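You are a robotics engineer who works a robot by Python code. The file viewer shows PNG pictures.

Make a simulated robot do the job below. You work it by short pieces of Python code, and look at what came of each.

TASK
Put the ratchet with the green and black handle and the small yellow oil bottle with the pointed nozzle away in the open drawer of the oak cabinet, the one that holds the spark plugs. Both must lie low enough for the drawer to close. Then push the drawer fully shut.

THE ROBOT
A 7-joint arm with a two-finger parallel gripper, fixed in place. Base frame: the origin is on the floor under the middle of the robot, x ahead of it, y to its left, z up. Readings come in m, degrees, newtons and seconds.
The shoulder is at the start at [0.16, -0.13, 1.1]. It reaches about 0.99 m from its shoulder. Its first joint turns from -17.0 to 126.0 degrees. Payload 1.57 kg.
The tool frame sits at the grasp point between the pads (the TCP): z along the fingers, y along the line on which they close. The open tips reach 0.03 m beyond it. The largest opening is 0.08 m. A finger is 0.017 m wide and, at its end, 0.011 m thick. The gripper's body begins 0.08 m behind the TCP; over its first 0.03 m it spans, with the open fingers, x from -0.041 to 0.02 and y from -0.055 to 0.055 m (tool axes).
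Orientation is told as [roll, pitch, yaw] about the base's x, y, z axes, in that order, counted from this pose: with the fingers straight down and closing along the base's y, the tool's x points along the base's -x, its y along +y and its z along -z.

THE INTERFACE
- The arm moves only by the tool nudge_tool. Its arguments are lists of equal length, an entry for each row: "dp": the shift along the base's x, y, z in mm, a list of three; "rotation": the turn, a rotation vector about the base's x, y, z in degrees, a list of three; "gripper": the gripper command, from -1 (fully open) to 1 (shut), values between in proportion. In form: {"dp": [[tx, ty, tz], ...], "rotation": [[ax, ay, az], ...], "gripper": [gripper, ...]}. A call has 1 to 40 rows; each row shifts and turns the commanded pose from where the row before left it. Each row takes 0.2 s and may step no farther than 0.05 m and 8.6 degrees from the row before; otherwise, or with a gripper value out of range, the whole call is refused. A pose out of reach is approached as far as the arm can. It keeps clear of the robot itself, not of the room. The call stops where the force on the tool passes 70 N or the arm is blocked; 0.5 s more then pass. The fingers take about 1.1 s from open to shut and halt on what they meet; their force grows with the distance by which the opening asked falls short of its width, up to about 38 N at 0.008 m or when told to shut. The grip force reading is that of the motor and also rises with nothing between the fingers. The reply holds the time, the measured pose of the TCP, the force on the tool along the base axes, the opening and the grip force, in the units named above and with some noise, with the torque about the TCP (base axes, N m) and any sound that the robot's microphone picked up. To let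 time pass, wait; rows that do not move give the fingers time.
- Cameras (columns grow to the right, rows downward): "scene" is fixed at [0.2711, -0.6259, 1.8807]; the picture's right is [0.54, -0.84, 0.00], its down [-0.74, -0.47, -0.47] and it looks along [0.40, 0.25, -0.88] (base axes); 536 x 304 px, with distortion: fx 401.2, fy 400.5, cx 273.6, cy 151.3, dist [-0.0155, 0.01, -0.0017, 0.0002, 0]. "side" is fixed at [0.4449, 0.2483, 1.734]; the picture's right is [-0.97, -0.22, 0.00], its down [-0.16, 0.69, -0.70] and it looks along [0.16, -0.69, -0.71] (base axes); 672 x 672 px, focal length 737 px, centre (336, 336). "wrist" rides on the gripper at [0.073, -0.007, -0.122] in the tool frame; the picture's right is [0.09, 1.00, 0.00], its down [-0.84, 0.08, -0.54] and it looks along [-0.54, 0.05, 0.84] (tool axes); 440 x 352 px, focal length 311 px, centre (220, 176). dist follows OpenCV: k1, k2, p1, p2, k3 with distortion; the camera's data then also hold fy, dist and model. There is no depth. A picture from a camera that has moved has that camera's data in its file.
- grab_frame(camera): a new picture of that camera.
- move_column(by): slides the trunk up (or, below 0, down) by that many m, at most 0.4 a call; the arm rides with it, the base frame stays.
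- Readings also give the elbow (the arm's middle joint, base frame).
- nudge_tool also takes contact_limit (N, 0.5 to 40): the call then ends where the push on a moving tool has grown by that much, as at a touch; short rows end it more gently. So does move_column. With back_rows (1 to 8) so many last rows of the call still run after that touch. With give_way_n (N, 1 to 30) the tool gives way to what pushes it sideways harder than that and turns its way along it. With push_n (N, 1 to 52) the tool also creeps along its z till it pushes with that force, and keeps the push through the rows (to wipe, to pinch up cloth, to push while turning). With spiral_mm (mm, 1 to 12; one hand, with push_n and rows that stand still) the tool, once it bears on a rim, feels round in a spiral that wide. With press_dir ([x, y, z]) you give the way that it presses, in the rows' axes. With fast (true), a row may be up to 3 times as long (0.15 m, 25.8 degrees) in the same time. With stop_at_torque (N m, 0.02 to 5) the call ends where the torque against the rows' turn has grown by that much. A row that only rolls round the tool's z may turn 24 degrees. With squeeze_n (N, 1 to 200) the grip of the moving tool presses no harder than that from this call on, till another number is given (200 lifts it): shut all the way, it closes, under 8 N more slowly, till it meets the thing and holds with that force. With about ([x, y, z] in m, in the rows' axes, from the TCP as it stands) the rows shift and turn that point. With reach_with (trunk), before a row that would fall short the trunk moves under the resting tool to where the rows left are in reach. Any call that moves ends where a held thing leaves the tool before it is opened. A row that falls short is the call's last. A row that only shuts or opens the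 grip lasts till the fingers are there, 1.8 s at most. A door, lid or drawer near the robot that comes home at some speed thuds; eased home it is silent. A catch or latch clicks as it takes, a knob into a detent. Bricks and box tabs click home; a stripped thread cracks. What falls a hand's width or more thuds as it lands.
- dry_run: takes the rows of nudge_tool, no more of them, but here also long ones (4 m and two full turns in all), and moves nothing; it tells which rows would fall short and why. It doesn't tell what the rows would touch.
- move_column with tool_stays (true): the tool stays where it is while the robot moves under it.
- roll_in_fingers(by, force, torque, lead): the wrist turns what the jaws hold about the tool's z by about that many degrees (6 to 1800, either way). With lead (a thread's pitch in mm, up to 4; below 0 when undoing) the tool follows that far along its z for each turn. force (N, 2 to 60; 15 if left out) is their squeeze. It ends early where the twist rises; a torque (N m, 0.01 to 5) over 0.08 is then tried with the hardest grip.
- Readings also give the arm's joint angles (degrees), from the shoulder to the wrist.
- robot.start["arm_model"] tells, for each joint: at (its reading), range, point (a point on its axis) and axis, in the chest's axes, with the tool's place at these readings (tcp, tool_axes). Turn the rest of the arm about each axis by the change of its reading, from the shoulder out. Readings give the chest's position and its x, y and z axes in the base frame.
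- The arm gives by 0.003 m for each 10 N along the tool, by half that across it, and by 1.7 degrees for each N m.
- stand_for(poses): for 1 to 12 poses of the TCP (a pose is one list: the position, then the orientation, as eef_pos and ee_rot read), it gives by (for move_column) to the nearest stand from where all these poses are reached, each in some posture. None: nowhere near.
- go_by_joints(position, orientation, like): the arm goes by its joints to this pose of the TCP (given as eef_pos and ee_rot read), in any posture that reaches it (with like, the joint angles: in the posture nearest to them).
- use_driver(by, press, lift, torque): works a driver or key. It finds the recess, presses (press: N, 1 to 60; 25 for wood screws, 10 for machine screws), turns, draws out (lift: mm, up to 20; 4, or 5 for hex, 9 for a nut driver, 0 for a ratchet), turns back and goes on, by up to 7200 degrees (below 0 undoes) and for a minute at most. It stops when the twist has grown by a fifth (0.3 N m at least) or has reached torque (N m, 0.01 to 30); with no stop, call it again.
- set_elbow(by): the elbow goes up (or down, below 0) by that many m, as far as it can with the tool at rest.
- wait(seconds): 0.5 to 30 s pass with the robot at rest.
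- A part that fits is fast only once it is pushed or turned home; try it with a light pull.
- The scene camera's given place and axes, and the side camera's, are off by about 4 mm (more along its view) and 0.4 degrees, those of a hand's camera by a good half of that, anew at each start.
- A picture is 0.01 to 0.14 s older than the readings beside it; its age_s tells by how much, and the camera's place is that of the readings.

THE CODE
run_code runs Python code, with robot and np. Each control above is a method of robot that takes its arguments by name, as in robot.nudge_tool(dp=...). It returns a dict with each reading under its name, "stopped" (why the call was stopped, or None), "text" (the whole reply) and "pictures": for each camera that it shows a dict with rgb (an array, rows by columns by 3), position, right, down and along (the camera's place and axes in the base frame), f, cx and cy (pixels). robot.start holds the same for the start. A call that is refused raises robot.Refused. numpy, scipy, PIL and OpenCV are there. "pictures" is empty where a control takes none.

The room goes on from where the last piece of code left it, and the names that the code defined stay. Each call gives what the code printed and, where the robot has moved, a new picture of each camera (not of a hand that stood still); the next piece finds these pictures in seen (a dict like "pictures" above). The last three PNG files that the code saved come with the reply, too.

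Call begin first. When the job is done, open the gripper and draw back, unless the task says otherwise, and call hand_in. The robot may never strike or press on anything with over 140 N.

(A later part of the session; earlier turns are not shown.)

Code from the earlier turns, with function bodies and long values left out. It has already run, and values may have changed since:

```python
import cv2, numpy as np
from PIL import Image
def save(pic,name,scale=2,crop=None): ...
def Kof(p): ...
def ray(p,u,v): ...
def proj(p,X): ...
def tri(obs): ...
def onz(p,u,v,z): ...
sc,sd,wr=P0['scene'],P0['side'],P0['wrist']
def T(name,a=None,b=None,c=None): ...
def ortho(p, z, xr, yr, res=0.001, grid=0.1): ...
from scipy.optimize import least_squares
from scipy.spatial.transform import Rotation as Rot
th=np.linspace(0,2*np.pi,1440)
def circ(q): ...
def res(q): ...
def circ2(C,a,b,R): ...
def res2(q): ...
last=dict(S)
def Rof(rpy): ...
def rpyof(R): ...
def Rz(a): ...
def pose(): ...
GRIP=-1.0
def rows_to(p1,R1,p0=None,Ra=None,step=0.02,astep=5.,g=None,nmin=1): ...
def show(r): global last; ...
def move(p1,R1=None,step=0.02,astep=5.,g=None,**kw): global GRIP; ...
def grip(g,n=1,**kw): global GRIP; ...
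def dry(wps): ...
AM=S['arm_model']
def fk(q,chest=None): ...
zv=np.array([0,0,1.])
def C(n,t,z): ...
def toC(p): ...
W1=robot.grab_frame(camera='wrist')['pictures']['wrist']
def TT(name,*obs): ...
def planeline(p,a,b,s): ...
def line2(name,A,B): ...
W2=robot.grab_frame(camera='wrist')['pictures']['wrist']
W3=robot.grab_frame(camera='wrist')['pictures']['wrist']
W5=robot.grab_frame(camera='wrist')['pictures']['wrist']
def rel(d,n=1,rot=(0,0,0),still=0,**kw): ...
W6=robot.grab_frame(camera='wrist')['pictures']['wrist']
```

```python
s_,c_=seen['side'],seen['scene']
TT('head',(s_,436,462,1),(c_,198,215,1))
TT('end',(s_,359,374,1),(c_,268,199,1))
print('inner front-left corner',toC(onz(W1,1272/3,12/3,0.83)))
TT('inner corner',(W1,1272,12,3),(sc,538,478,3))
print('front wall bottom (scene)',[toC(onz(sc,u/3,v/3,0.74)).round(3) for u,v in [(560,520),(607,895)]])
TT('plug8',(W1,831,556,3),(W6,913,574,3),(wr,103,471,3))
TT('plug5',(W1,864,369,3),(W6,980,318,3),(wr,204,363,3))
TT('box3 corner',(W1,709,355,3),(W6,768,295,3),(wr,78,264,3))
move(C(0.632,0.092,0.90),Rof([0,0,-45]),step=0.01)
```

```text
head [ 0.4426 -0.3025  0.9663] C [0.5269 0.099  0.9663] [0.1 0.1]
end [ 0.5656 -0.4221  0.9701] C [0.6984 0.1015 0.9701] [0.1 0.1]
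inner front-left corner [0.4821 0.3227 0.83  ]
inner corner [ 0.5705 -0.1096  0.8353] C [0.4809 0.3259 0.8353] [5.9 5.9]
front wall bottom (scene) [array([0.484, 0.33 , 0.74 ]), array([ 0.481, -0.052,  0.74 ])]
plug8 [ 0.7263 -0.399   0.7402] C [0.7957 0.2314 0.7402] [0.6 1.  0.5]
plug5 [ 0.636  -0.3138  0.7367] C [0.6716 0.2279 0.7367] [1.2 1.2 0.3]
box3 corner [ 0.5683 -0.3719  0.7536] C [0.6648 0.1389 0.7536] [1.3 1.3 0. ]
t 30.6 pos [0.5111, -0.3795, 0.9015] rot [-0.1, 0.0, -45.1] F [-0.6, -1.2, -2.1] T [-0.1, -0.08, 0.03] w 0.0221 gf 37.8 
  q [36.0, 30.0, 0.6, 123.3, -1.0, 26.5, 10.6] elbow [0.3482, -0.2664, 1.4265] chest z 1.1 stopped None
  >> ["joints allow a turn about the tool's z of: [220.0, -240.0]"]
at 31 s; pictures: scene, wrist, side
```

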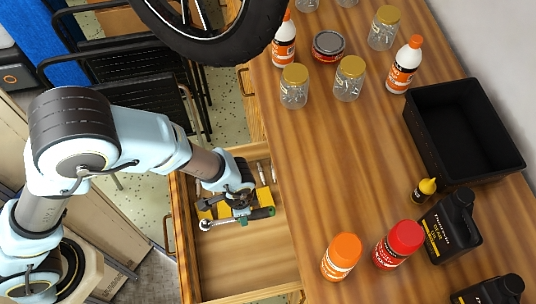

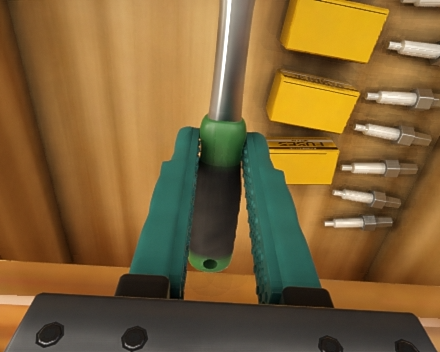

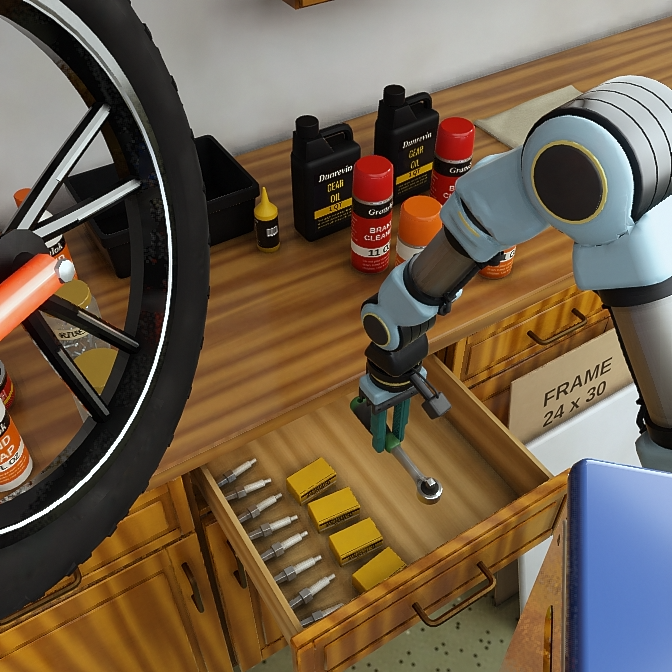

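```python
move(C(0.630,0.092,0.80),Rof([0,0,-45]),step=0.005,contact_limit=5)
if last['stopped'] is None:
    move(C(0.630,0.092,0.742),Rof([0,0,-45]),step=0.002,contact_limit=3)
show(robot.wait(seconds=0.6))
```

```text
t 35.2 pos [0.5114, -0.3814, 0.7998] rot [-0.1, -0.1, -45.1] F [0.2, 0.1, -2.7] T [-0.04, -0.06, 0.04] w 0.0221 gf 38.0 
  q [35.6, 43.8, 0.1, 122.2, -1.0, 13.8, 10.6] elbow [0.4098, -0.3086, 1.3636] chest z 1.1 stopped None
  >> ["joints allow a turn about the tool's z of: [230.0, -250.0]"]
t 39.5 pos [0.5113, -0.3818, 0.7655] rot [-0.1, 0.0, -45.1] F [0.5, -0.1, -0.4] T [0.14, 0.09, -0.12] w 0.0221 gf 38.1 
  q [35.6, 48.8, 0.1, 120.9, -1.0, 10.2, 10.5] elbow [0.4283, -0.323, 1.3351] chest z 1.1 stopped stopped in row 19: the force on the tool changed by as much as was asked; the commanded pose now lies on the row's line, as far along as the tool got
  >> ["joints allow a turn about the tool's z of: [230.0, -250.0]", "stopped in row 19: the force on the tool changed by as much as was asked; the commanded pose now lies on the row's line, as far along as the tool got"]
t 40.1 pos [0.5111, -0.3817, 0.7655] rot [-0.1, 0.0, -45.1] F [-0.5, 0.0, -1.9] T [-0.08, -0.1, 0.03] w 0.0221 gf 38.5 
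  q [35.6, 48.8, 0.1, 120.9, -1.0, 10.2, 10.5] elbow [0.4283, -0.323, 1.3351] chest z 1.1 stopped None
  >> ['mean force: [0.04, -0.15, -1.82]']
at 40 s; pictures: scene, wrist, side
```

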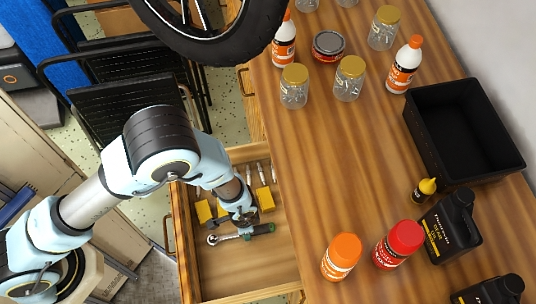

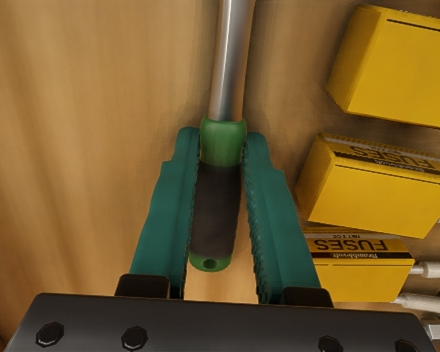

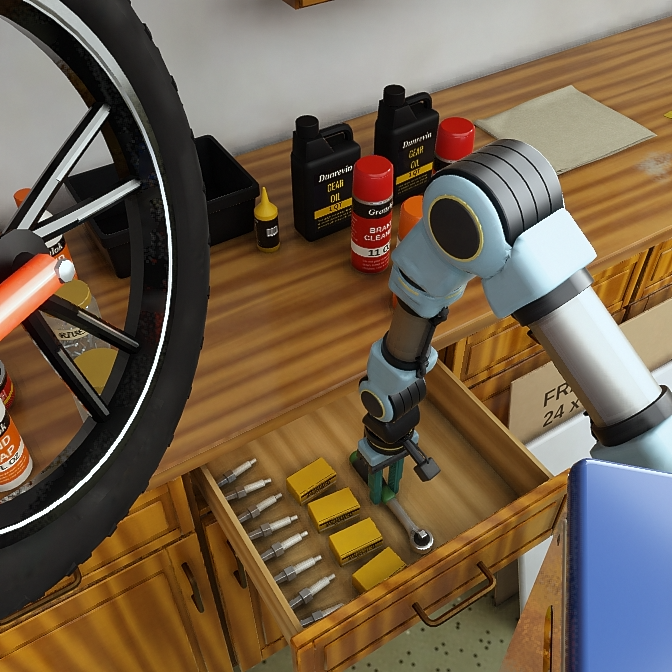

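```python
rel([0,0,-0.0015],n=2,still=3)
gs=list(np.linspace(0.5,-0.05,6))+[-0.05]*3
GRIP=-0.05
show(robot.nudge_tool(dp=[[0,0,0]]*len(gs),rotation=[[0,0,0]]*len(gs),gripper=[float(g) for g in gs]))
rel([0,0,0.04],n=6)
move(C(0.62,0.092,0.97),Rof([0,0,-45]),step=0.015)
```

```text
t 41.2 pos [0.5113, -0.3817, 0.7653] rot [-0.2, 0.1, -45.1] F [-0.6, -0.9, 2.1] T [-0.17, -0.13, 0.01] w 0.0221 gf 38.0 
  q [35.5, 48.9, 0.0, 120.8, -1.0, 10.4, 10.5] elbow [0.4284, -0.3227, 1.3343] chest z 1.1001 stopped None
  >> ['mean force: [0.12, -1.19, 1.77]', "joints allow a turn about the tool's z of: [230.0, -250.0]"]
t 44.5 pos [0.5115, -0.3822, 0.7656] rot [-0.2, 0.1, -44.9] F [-0.3, -0.4, -0.2] T [-0.01, 0.02, -0.03] w 0.0423 gf 0.0 
  q [35.5, 48.8, 0.0, 120.8, -1.0, 10.5, 10.5] elbow [0.4284, -0.3227, 1.3343] chest z 1.1 stopped None
  >> ['mean force: [-0.03, -0.01, -0.05]', "joints allow a turn about the tool's z of: [230.0, -250.0]"]
t 46.1 pos [0.5109, -0.3813, 0.8062] rot [-0.2, 0.1, -44.9] F [0.4, 0.5, 0.9] T [-0.02, -0.02, -0.01] w 0.0423 gf 0.1 
  q [35.5, 43.1, 0.1, 122.3, -0.9, 14.8, 10.4] elbow [0.4096, -0.3081, 1.3661] chest z 1.1 stopped None
  >> ["joints allow a turn about the tool's z of: [230.0, -250.0]"]
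t 48.8 pos [0.5041, -0.3738, 0.9695] rot [-0.2, 0.1, -44.9] F [-0.4, -0.4, -0.6] T [0.02, 0.0, 0.0] w 0.0423 gf 0.1 
  q [35.5, 21.0, 0.3, 123.2, -0.5, 35.8, 10.2] elbow [0.3101, -0.2358, 1.4591] chest z 1.1 stopped None
  >> ["joints allow a turn about the tool's z of: [200.0, -240.0]"]
at 49 s; pictures: scene, wrist, side
```

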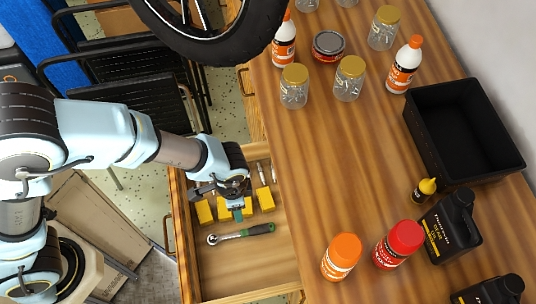

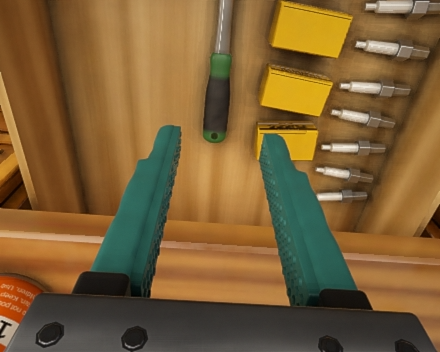

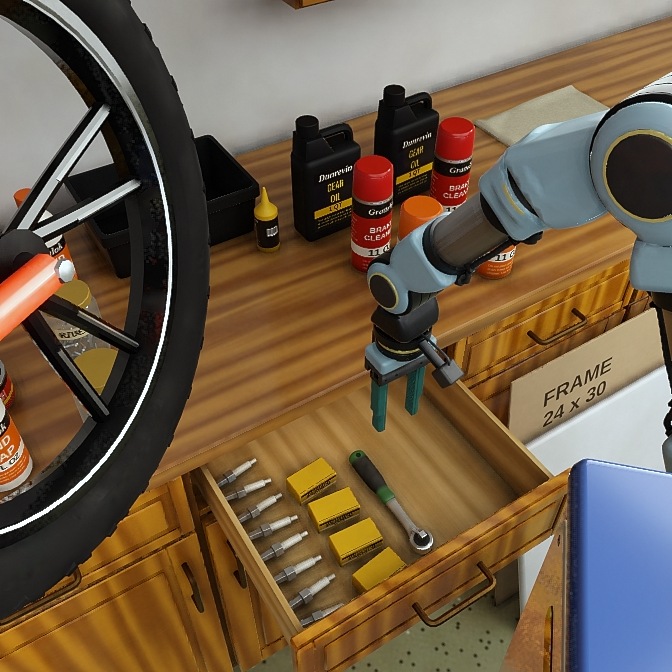

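```python
def Rside(psi,a):
    psi,a=np.radians(psi),np.radians(a)
    z=np.array([np.cos(a)*np.cos(psi),np.cos(a)*np.sin(psi),-np.sin(a)])
    x=np.array([np.sin(a)*np.cos(psi),np.sin(a)*np.sin(psi),np.cos(a)])
    return np.stack([x,np.cross(z,x),z],1)
B=np.array([0.797,-0.737,0.945])
rng=np.array(AM['range'])
def ik(p,R,q0,chest=None,w=1e-4):
    q0=np.array(q0,float)
    def f(q):
        pts,Rq=fk(q,chest)
        return np.r_[(pts[-1]-p)*10,Rot.from_matrix(Rq@R.T).as_rotvec(),w*(q-q0)]
    r=least_squares(f,np.clip(q0,rng[:,0]+.1,rng[:,1]-.1),bounds=(rng[:,0],rng[:,1]))
    return r.x,np.linalg.norm(r.fun[:6])
def sim(wps,q=None):
    q=np.array(last['joint angles'] if q is None else q,float); p0,Ra=fk(q)[0][-1],fk(q)[1]
    for p,R in wps:
        rv=Rot.from_matrix(R@Ra.T).as_rotvec(); worst=0
        for s in np.linspace(0,1,13)[1:]:
            q,e=ik(p0+(np.array(p)-p0)*s,Rot.from_rotvec(rv*s).as_matrix()@Ra,q); worst=max(worst,e)
        pts=fk(q)[0]; print(q.round(0),'err %.4f'%worst,'elbow',pts[3].round(3),'wrist',pts[5].round(3))
        p0,Ra=np.array(p),R
    return q
for psi,a in [(-60,28),(-70,28)]:
    Rg=Rside(psi,a); h=np.array([np.cos(np.radians(psi)),np.sin(np.radians(psi)),0])
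    wps=[(C(0.62,0.11,1.03),Rof([0,0,30])),(C(0.66,0.12,1.03),Rof([0,0,psi+180])),(B-0.22*h+[0,0,0.06],Rside(psi,50)),(B-0.14*h+[0,0,0.03],Rg),(B,Rg)]
    print(psi,a); sim(wps); dry(wps)
```

```text
-60 28
[ 48.  16.  17. 120.  -6.  45. -57.] err 0.0000 elbow [ 0.267 -0.23   1.478] wrist [ 0.516 -0.361  1.255]
[  61.   23.   35.  112.  -18.   50. -137.] err 0.0000 elbow [ 0.271 -0.285  1.457] wrist [ 0.552 -0.382  1.255]
[ 32.  35.  -1. 101. -67.  18. -92.] err 0.0000 elbow [ 0.384 -0.27   1.407] wrist [ 0.615 -0.421  1.177]
[  34.   47.   -1.   97. -133.   32.  -29.] err 0.0001 elbow [ 0.428 -0.307  1.347] wrist [ 0.628 -0.444  1.081]
[  34.   66.  -11.   62. -108.   15.  -52.] err 0.0000 elbow [ 0.475 -0.349  1.231] wrist [ 0.698 -0.565  1.051]
every row is in reach
-70 28
[ 48.  16.  17. 120.  -6.  45. -57.] err 0.0000 elbow [ 0.267 -0.23   1.478] wrist [ 0.516 -0.361  1.255]
[  60.   23.   33.  112.  -16.   49. -128.] err 0.0000 elbow [ 0.273 -0.28   1.459] wrist [ 0.552 -0.382  1.255]
[ 30.  39.   4.  93. -63.  32. -87.] err 0.0000 elbow [ 0.409 -0.27   1.388] wrist [ 0.672 -0.394  1.177]
[  20.   51.  -13.   89. -106.   31.  -40.] err 0.0000 elbow [ 0.474 -0.254  1.324] wrist [ 0.681 -0.419  1.081]
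[ 33.  68.  -7.  56. -86.  26. -71.] err 0.0000 elbow [ 0.482 -0.347  1.215] wrist [ 0.729 -0.55   1.051]
every row is in reach
at 49 s; pictures: scene, wrist, side
```

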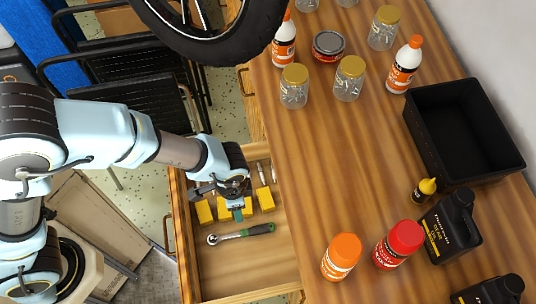

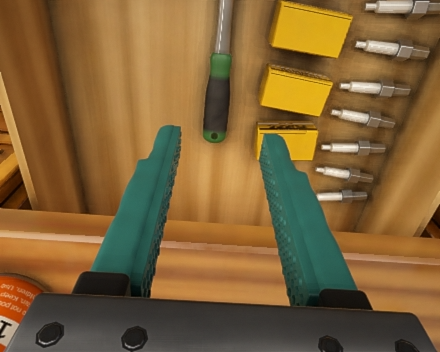

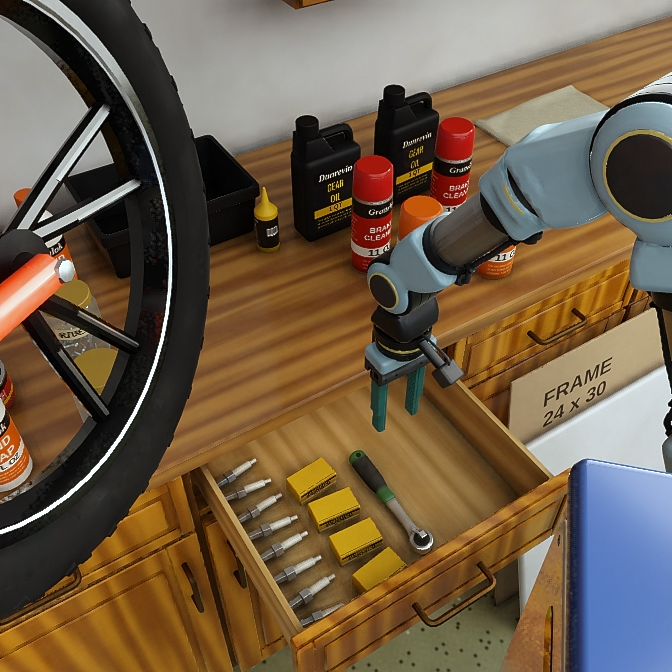

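```python
psi=-60; h=np.array([np.cos(np.radians(psi)),np.sin(np.radians(psi)),0])
move(C(0.62,0.11,1.03),Rof([0,0,30]),g=-0.6)
move(C(0.66,0.12,1.03),Rof([0,0,psi+180]))
move(B-0.25*h+[0,0,0.07],Rside(psi,52),step=0.012,astep=3)
print(fk(last['joint angles'])[0])
```

```text
t 52.2 pos [0.5179, -0.3596, 1.0284] rot [0.1, -0.2, 29.5] F [-0.3, 0.8, 0.6] T [-0.02, -0.01, 0.01] w 0.0643 gf 0.1 
  q [48.0, 15.7, 17.3, 119.7, -6.3, 45.3, -56.3] elbow [0.2647, -0.2317, 1.476] chest z 1.1 stopped None
  >> ["joints allow a turn about the tool's z of: [260.0, -170.0]"]
t 56.4 pos [0.551, -0.3826, 1.0305] rot [0.3, -0.3, 120.0] F [0.3, 0.0, 0.0] T [-0.02, -0.01, -0.02] w 0.0643 gf 0.0 
  q [61.3, 23.2, 35.0, 112.1, -17.3, 50.2, -137.0] elbow [0.2695, -0.283, 1.456] chest z 1.1 stopped None
  >> ["joints allow a turn about the tool's z of: [350.0, -80.0]"]
t 60.1 pos [0.6712, -0.5209, 1.0146] rot [-0.4, 37.8, 119.8] F [0.7, 0.6, 0.5] T [0.02, -0.01, 0.01] w 0.0643 gf 0.1 
  q [34.2, 31.3, 3.4, 105.0, -64.5, 20.4, -94.4] elbow [0.3629, -0.2632, 1.421] chest z 1.1 stopped None
  >> ["joints allow a turn about the tool's z of: [360.0, -80.0]"]
[[ 0.1606 -0.1296  1.0004]
 [ 0.1606 -0.1296  1.1004]
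 [ 0.2126 -0.1649  1.2036]
 [ 0.3625 -0.2641  1.4244]
 [ 0.455  -0.3183  1.3688]
 [ 0.6013 -0.4009  1.1933]
 [ 0.6231 -0.4379  1.138 ]
 [ 0.6712 -0.5197  1.0155]]
at 60 s; pictures: scene, wrist, side
```

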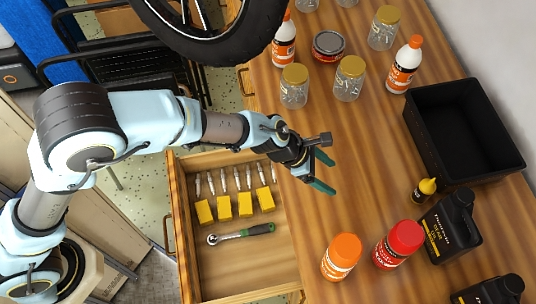

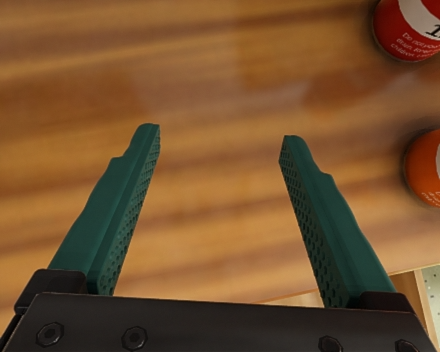

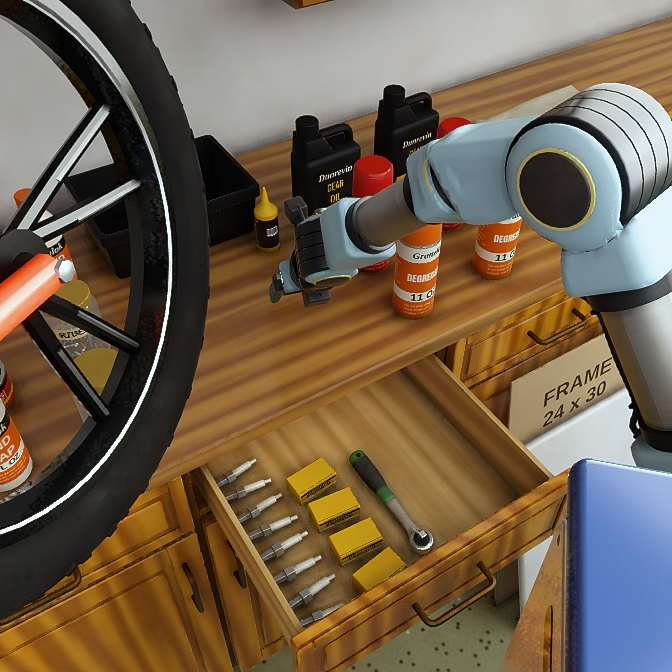

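```python
move(B-0.14*h+[0,0,0.075],Rside(psi,28),step=0.01,astep=2)
V1=robot.grab_frame(camera='wrist')['pictures']['wrist']
move(B-0.09*h+[0,0,0.03],Rside(psi,25),step=0.008,astep=2)
V2=robot.grab_frame(camera='wrist')['pictures']['wrist']
save(V1,'a.png',3);save(V2,'b.png',3)
```

```text
t 63.2 pos [0.7269, -0.6173, 1.0193] rot [-0.1, 62.0, 119.9] F [-0.1, 0.3, -0.5] T [-0.01, -0.04, 0.01] w 0.0643 gf 0.1 
  q [30.0, 42.6, -5.5, 96.9, -128.3, 27.0, -32.1] elbow [0.4184, -0.2835, 1.373] chest z 1.1 stopped None
  >> ["joints allow a turn about the tool's z of: [290.0, -190.0]"]
t 65.3 pos [0.752, -0.6566, 0.9746] rot [0.3, 65.1, 120.0] F [1.0, 0.9, -0.3] T [0.0, -0.01, 0.01] w 0.0643 gf 0.1 
  q [32.7, 52.0, -4.1, 87.7, -133.5, 29.6, -28.3] elbow [0.4448, -0.3148, 1.32] chest z 1.1 stopped None
  >> ["joints allow a turn about the tool's z of: [280.0, -200.0]"]
at 65 s; pictures: scene, wrist, side, a.png, b.png
```

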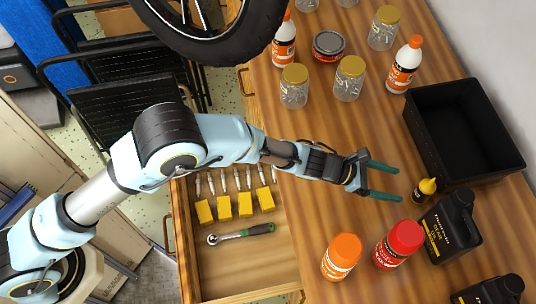

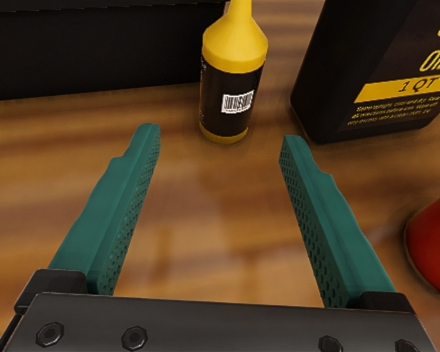

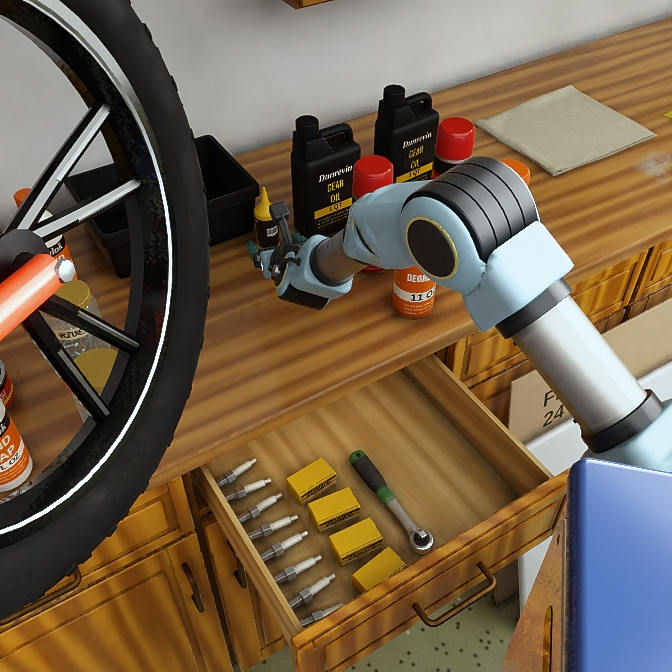

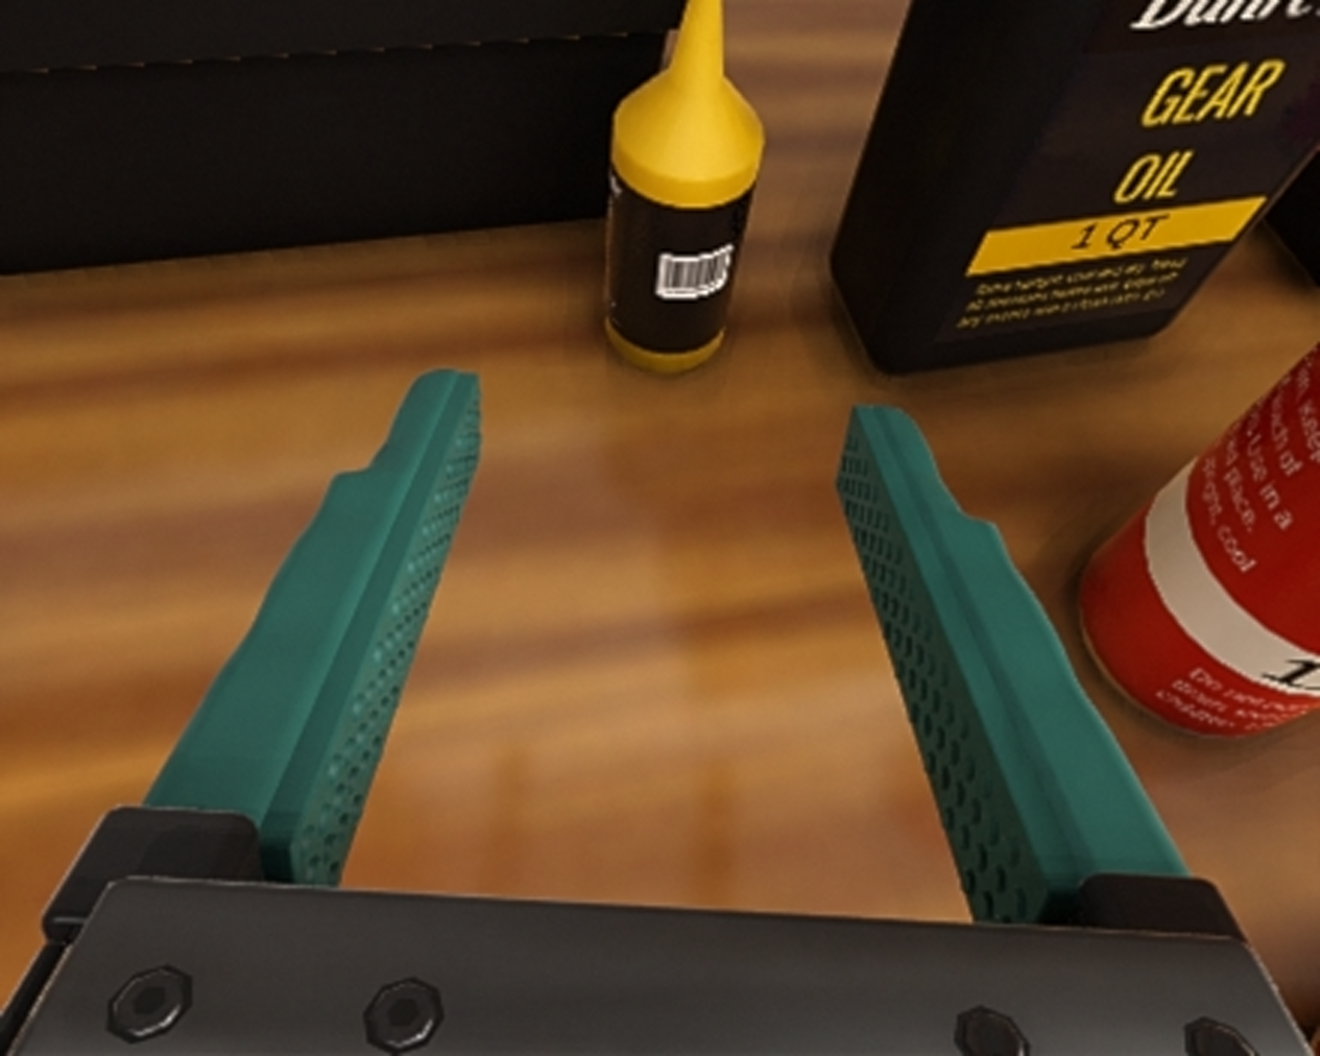

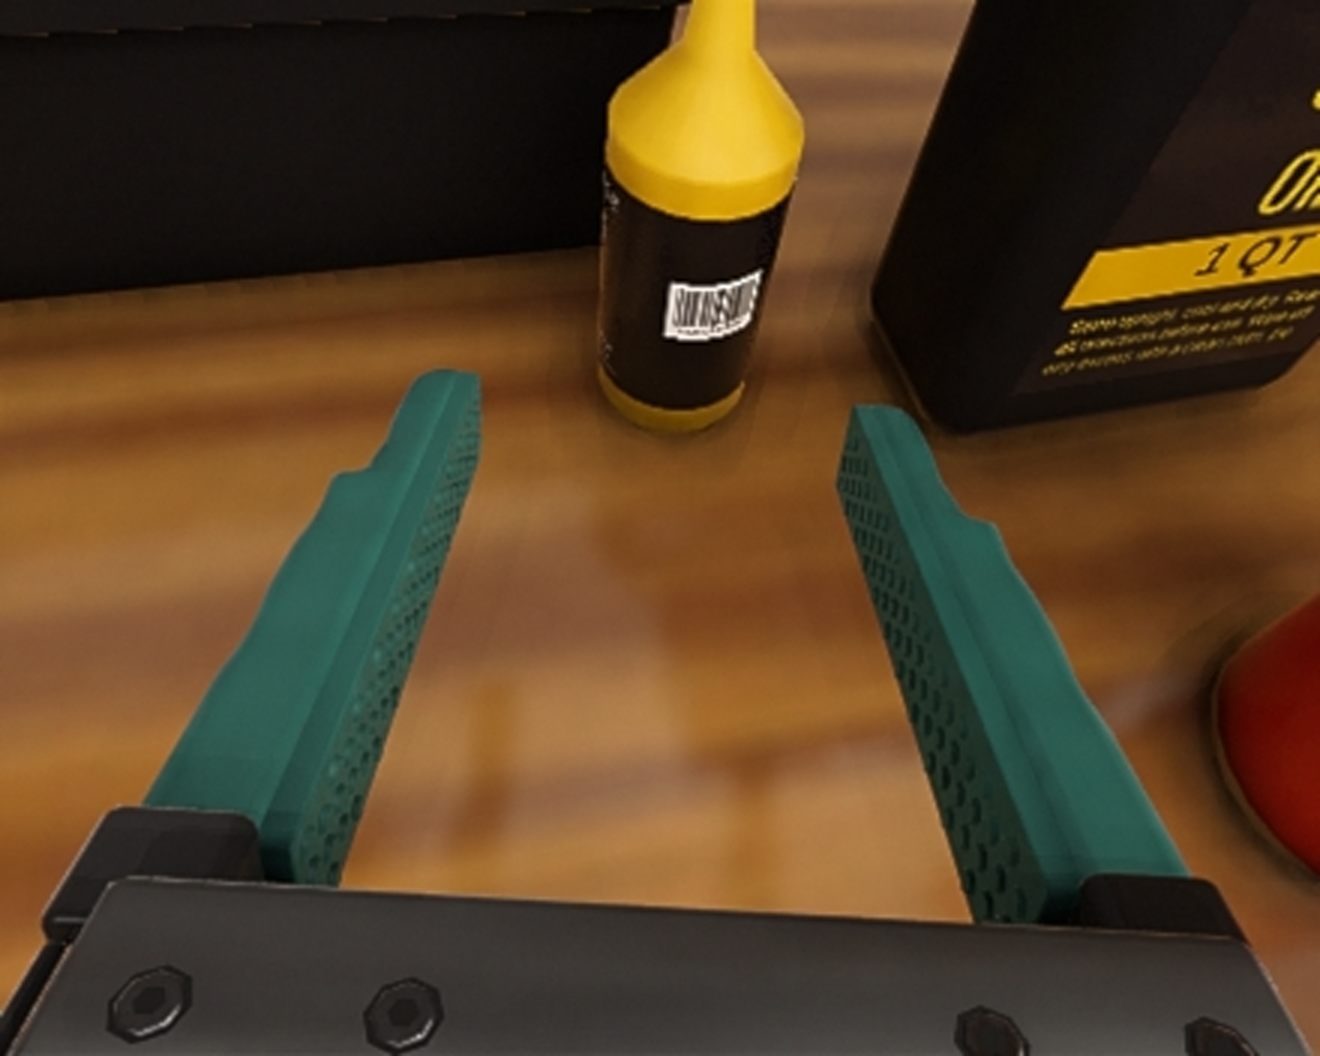

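```python
def fix(p,k=1.0):
    q=dict(p); q['position']=np.array(p['position'])-k*(0.0045*np.array(p['down'])+0.001*np.array(p['right'])); return q
lat=np.cross(zv,h)
def HL(p): d=np.array(p)-B; return np.array([d@h,d@lat,p[2]]).round(4)
for k in (0,1):
    A1,A2=fix(V1,k),fix(V2,k)
    print('k',k)
    print('base front',HL(onz(A1,664/3,373/3,0.90)),HL(onz(A2,668/3,432/3,0.90)))
    X=TT('shoulder centre',(A1,689,137,3),(A2,706,125,3)); print(HL(X))
    X=TT('barcode BL',(A1,657,297,3),(A2,665,337,3)); print(HL(X))
    print('radius',np.linalg.norm(ray(A2,608/3,117/3)[1]-ray(A2,804/3,133/3)[1])/2*np.linalg.norm(A2['position']-np.array([0.797,-0.737,0.975])))
    print('jug',[HL(onz(A2,u/3,v/3,0.90)) for u,v in [(872,310),(950,432),(1270,385)]])
    print('bin',[HL(onz(A2,u/3,v/3,0.90)) for u,v in [(0,298),(595,246)]])
    # silhouette fit
    sil=[(A1,612,150),(A1,606,320),(A1,762,160),(A1,726,325),(A2,606,150),(A2,599,365),(A2,800,165),(A2,744,385)]
    def f(q):
        out=[]
        for p,u,v in sil:
            o,d=ray(p,(u+.5)/3-.5,(v+.5)/3-.5); n=np.cross(d,zv);n/=np.linalg.norm(n); out.append(abs((np.array([q[0],q[1],0])-o)@n)-q[2])
        for p,u,v in [(A1,664,373),(A2,668,432)]:
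            X=onz(p,u/3,v/3,0.901); out.append(np.linalg.norm(X[:2]-q[:2])-q[2]+0.001)
        return out
    r=least_squares(f,[0.797,-0.737,0.018]); print(r.x,HL([r.x[0],r.x[1],0]),np.round(r.fun,4))
    for z in (0.97,0.975,0.98): print(z,HL(onz(A2,706/3,125/3,z)))
```

```text
k 0
base front [-0.0183 -0.0052  0.9   ] [-0.0195 -0.0039  0.9   ]
shoulder centre [ 0.7945 -0.741   0.9749] C [1.0858 0.0378 0.9749] [0.3 0.3]
[ 0.0022 -0.0042  0.9749]
barcode BL [ 0.7967 -0.7379  0.9146] C [1.0851 0.0416 0.9146] [0.3 0.3]
[ 0.0006 -0.0007  0.9146]
radius 0.019961865896650402
jug [array([ 0.032 , -0.0626,  0.9   ]), array([-0.0116, -0.0803,  0.9   ]), array([ 0.016 , -0.1793,  0.9   ])]
bin [array([0.007 , 0.1756, 0.9   ]), array([0.0484, 0.0201, 0.9   ])]
[ 0.7931 -0.7383  0.0199] [-0.0008 -0.0041  0.    ] [-0.0001 -0.0004  0.0004 -0.      0.0005 -0.0001  0.     -0.0004 -0.0006
  0.0006]
0.97 [ 0.0093 -0.0047  0.97  ]
0.975 [ 0.0019 -0.0041  0.975 ]
0.98 [-0.0055 -0.0035  0.98  ]
k 1
base front [-0.0127 -0.0039  0.9   ] [-0.014  -0.0028  0.9   ]
shoulder centre [ 0.7971 -0.7427  0.9779] C [1.0888 0.0385 0.9779] [0.3 0.3]
[ 0.005  -0.0028  0.9779]
barcode BL [ 0.7991 -0.7394  0.9182] C [1.0879 0.0423 0.9182] [0.3 0.3]
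[0.0031 0.0007 0.9182]
radius 0.019798154899384142
jug [array([ 0.0382, -0.0622,  0.9   ]), array([-0.006, -0.08 ,  0.9  ]), array([ 0.022 , -0.1802,  0.9   ])]
bin [array([0.0129, 0.1789, 0.9   ]), array([0.0547, 0.0216, 0.9   ])]
[ 0.797  -0.7427  0.0201] [ 0.005  -0.0029  0.    ] [-0.0001 -0.0004  0.0004 -0.0001  0.0005 -0.0001  0.0001 -0.0004 -0.0006
  0.0006]
0.97 [ 0.0164 -0.0036  0.97  ]
0.975 [ 0.009 -0.003  0.975]
0.98 [ 0.0017 -0.0024  0.98  ]
at 65 s; pictures: none, as the robot has not moved
```

```python
Rg=Rside(psi,25)
G=np.array([0.797,-0.7427,0.942])
Pg=G-0.0168*Rg[:,2]
print(Pg)
move(Pg-0.045*h,Rg,step=0.005,astep=2,contact_limit=4)
V3=robot.grab_frame(camera='wrist')['pictures']['wrist']
def draw_cyl(p,c,r,z0,z1,s=3):
    im=cv2.resize(np.ascontiguousarray(p['rgb']),None,fx=s,fy=s,interpolation=cv2.INTER_CUBIC)
    for z in (z0,z1):
        pts=np.stack([c[0]+r*np.cos(th[::20]),c[1]+r*np.sin(th[::20]),np.full(len(th[::20]),z)],1)
        uv=((proj(p,pts)+.5)*s).astype(np.int32); cv2.polylines(im,[uv],True,(0,255,255),1)
    return im
Image.fromarray(draw_cyl(fix(V3),G,0.02,0.90,0.978)).save('a.png')
```

```text
[ 0.7894 -0.7295  0.9491]
t 67.6 pos [0.7679, -0.6917, 0.95] rot [0.3, 65.0, 120.5] F [-0.8, -0.2, -0.8] T [0.03, 0.01, 0.01] w 0.0643 gf 0.0 
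  q [34.6, 58.1, -4.7, 79.0, -133.8, 26.3, -29.4] elbow [0.455, -0.3383, 1.2818] chest z 1.1 stopped None
  >> ["joints allow a turn about the tool's z of: [280.0, -200.0]"]
at 68 s; pictures: scene, wrist, side, a.png
```

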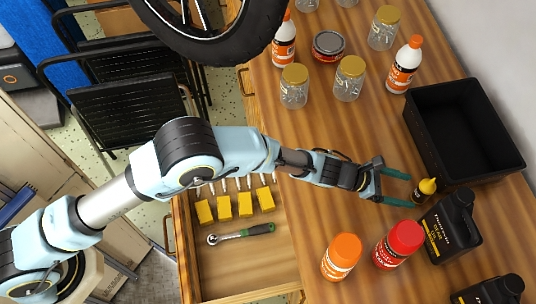

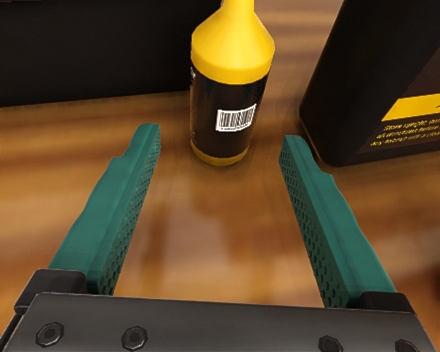

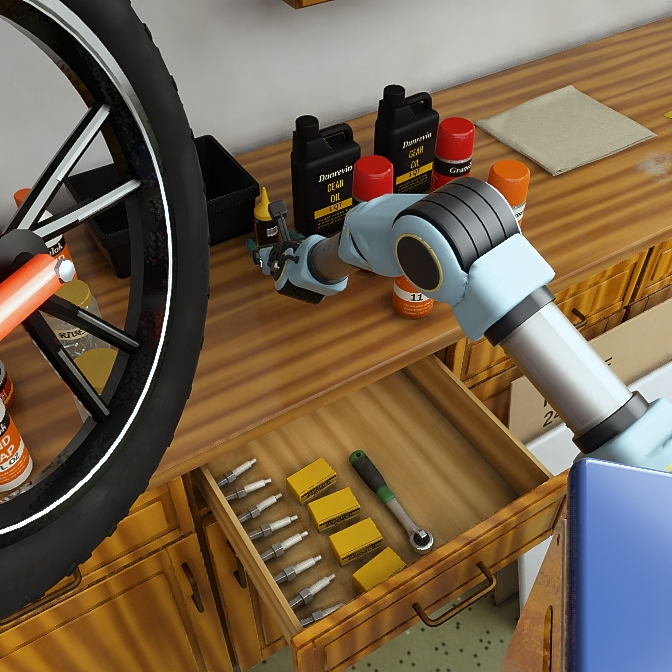

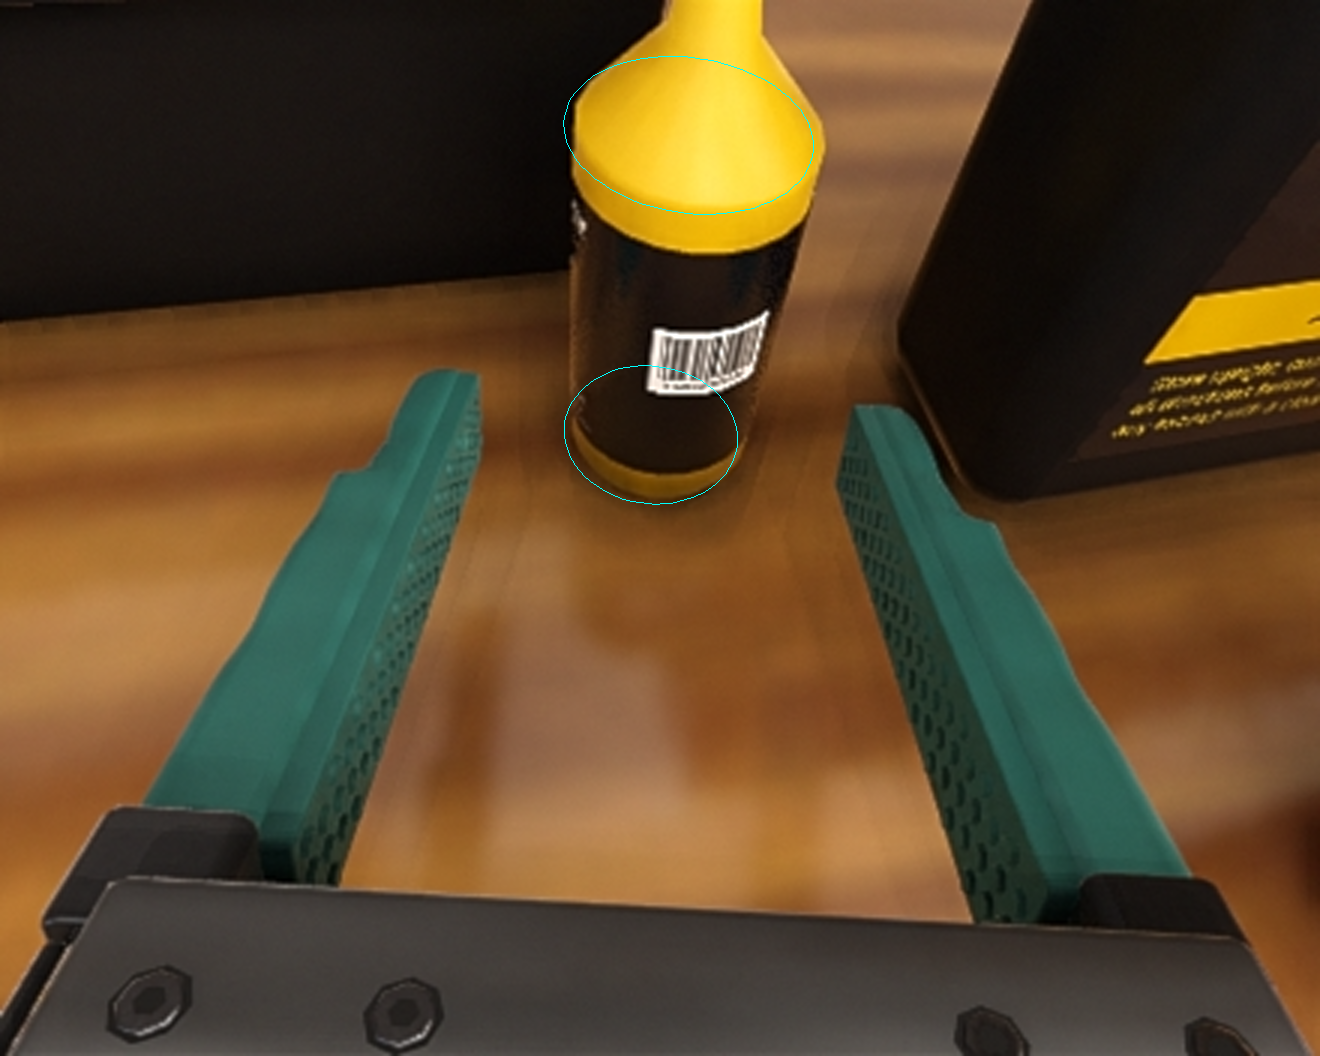

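```python
move(Pg-0.001*lat,Rg,step=0.004,astep=2,contact_limit=3)
V4=robot.grab_frame(camera='wrist')['pictures']['wrist']
Image.fromarray(draw_cyl(fix(V4),G,0.02,0.90,0.978)).save('a.png')
save(robot.grab_frame(camera='scene')['pictures']['scene'],'b.png',7,(350,140,490,250))
```

```text
t 70.3 pos [0.7889, -0.729, 0.9488] rot [0.3, 65.0, 120.6] F [0.3, -0.3, -0.5] T [0.0, 0.0, 0.02] w 0.0643 gf 0.0 
  q [34.2, 63.5, -8.9, 67.3, -125.5, 19.5, -36.2] elbow [0.4695, -0.3448, 1.247] chest z 1.1 stopped None
  >> ["joints allow a turn about the tool's z of: [280.0, -200.0]"]
at 70 s; pictures: scene, wrist, side, a.png, b.png
```

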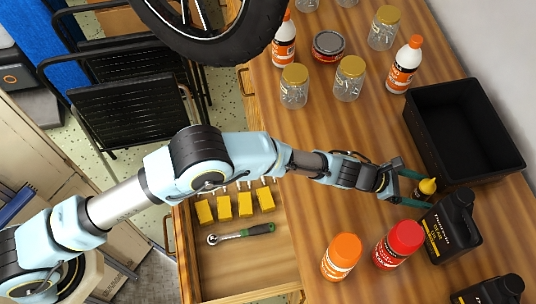

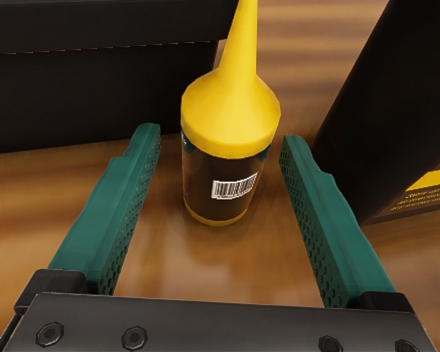

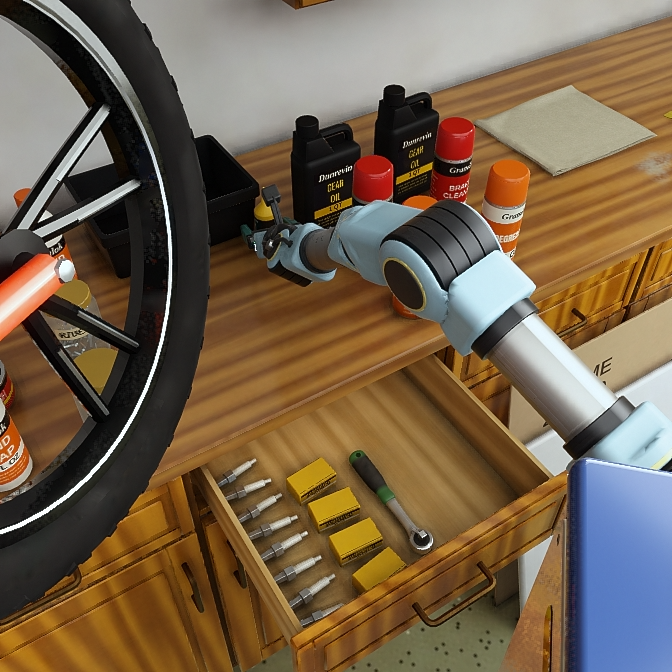

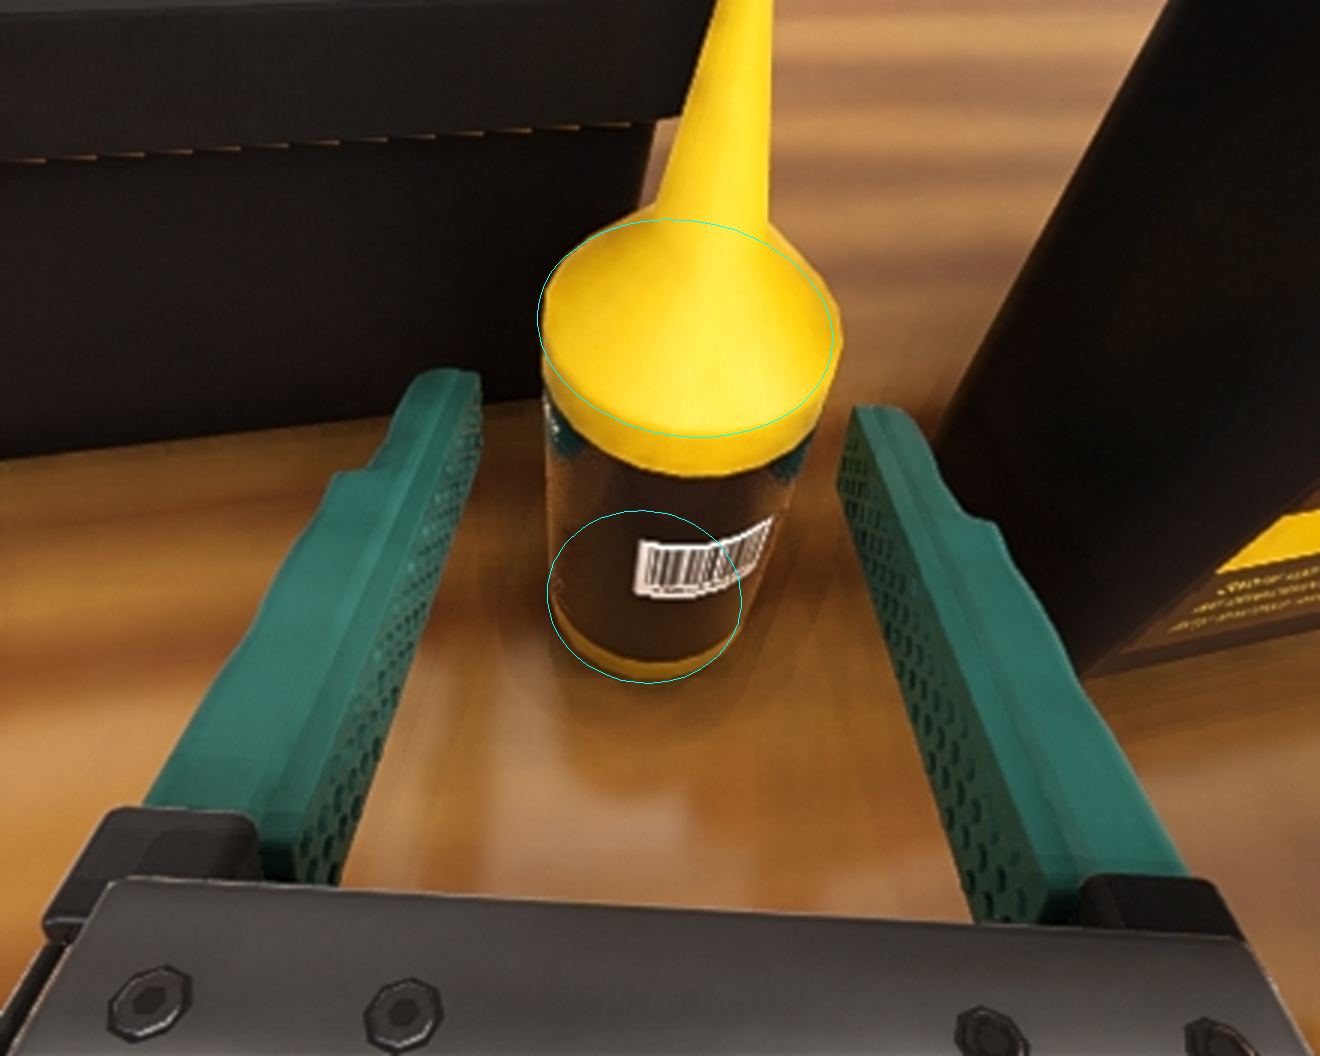

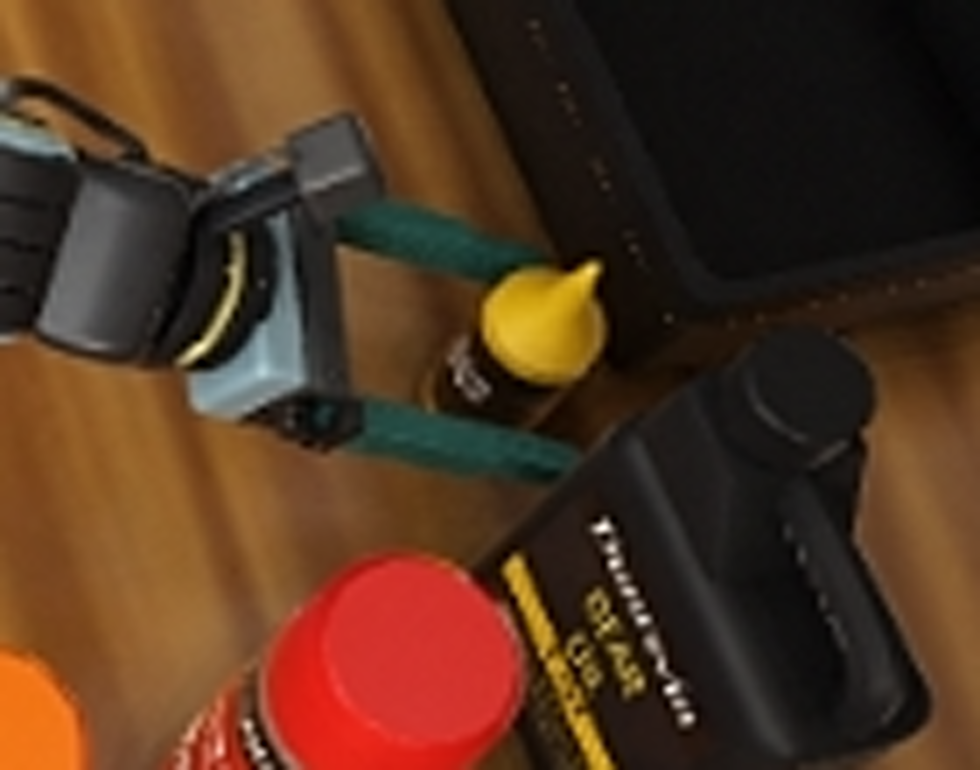

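```python
rel(0.0015*h-0.0007*lat,n=1,still=1)
grip(1.0,n=4,squeeze_n=15)
rel([0,0,0.008],n=4,still=3)
V5=robot.grab_frame(camera='wrist')['pictures']['wrist']
save(V5,'a.png',3)
```

```text
t 70.9 pos [0.7883, -0.7312, 0.9485] rot [0.3, 65.0, 120.5] F [0.2, -0.4, 0.1] T [-0.01, -0.01, -0.04] w 0.0643 gf 0.0 
  q [34.3, 63.6, -8.9, 67.0, -125.4, 19.3, -36.3] elbow [0.4667, -0.3482, 1.2431] chest z 1.1 stopped None
  >> ["joints allow a turn about the tool's z of: [280.0, -200.0]"]
t 73.5 pos [0.7887, -0.7316, 0.9483] rot [-0.3, 64.8, 120.2] F [0.7, -0.1, 0.0] T [-0.02, 0.06, 0.0] w 0.0367 gf 13.2 
  q [34.3, 63.7, -9.1, 66.7, -124.8, 18.9, -36.6] elbow [0.4667, -0.3482, 1.2431] chest z 1.1 stopped None
  >> ['mean force: [-0.1, 0.07, 0.2]', "joints allow a turn about the tool's z of: [280.0, -200.0]"]
t 75.0 pos [0.787, -0.7312, 0.9549] rot [-0.4, 64.7, 120.1] F [0.4, -0.2, -0.7] T [0.02, 0.04, -0.03] w 0.0367 gf 13.4 
  q [34.0, 62.8, -9.5, 67.2, -124.0, 18.4, -37.2] elbow [0.4706, -0.3463, 1.2523] chest z 1.1 stopped None
  >> ['mean force: [0.03, -0.04, -1.22]', "joints allow a turn about the tool's z of: [280.0, -200.0]"]
at 75 s; pictures: scene, wrist, side, a.png
```

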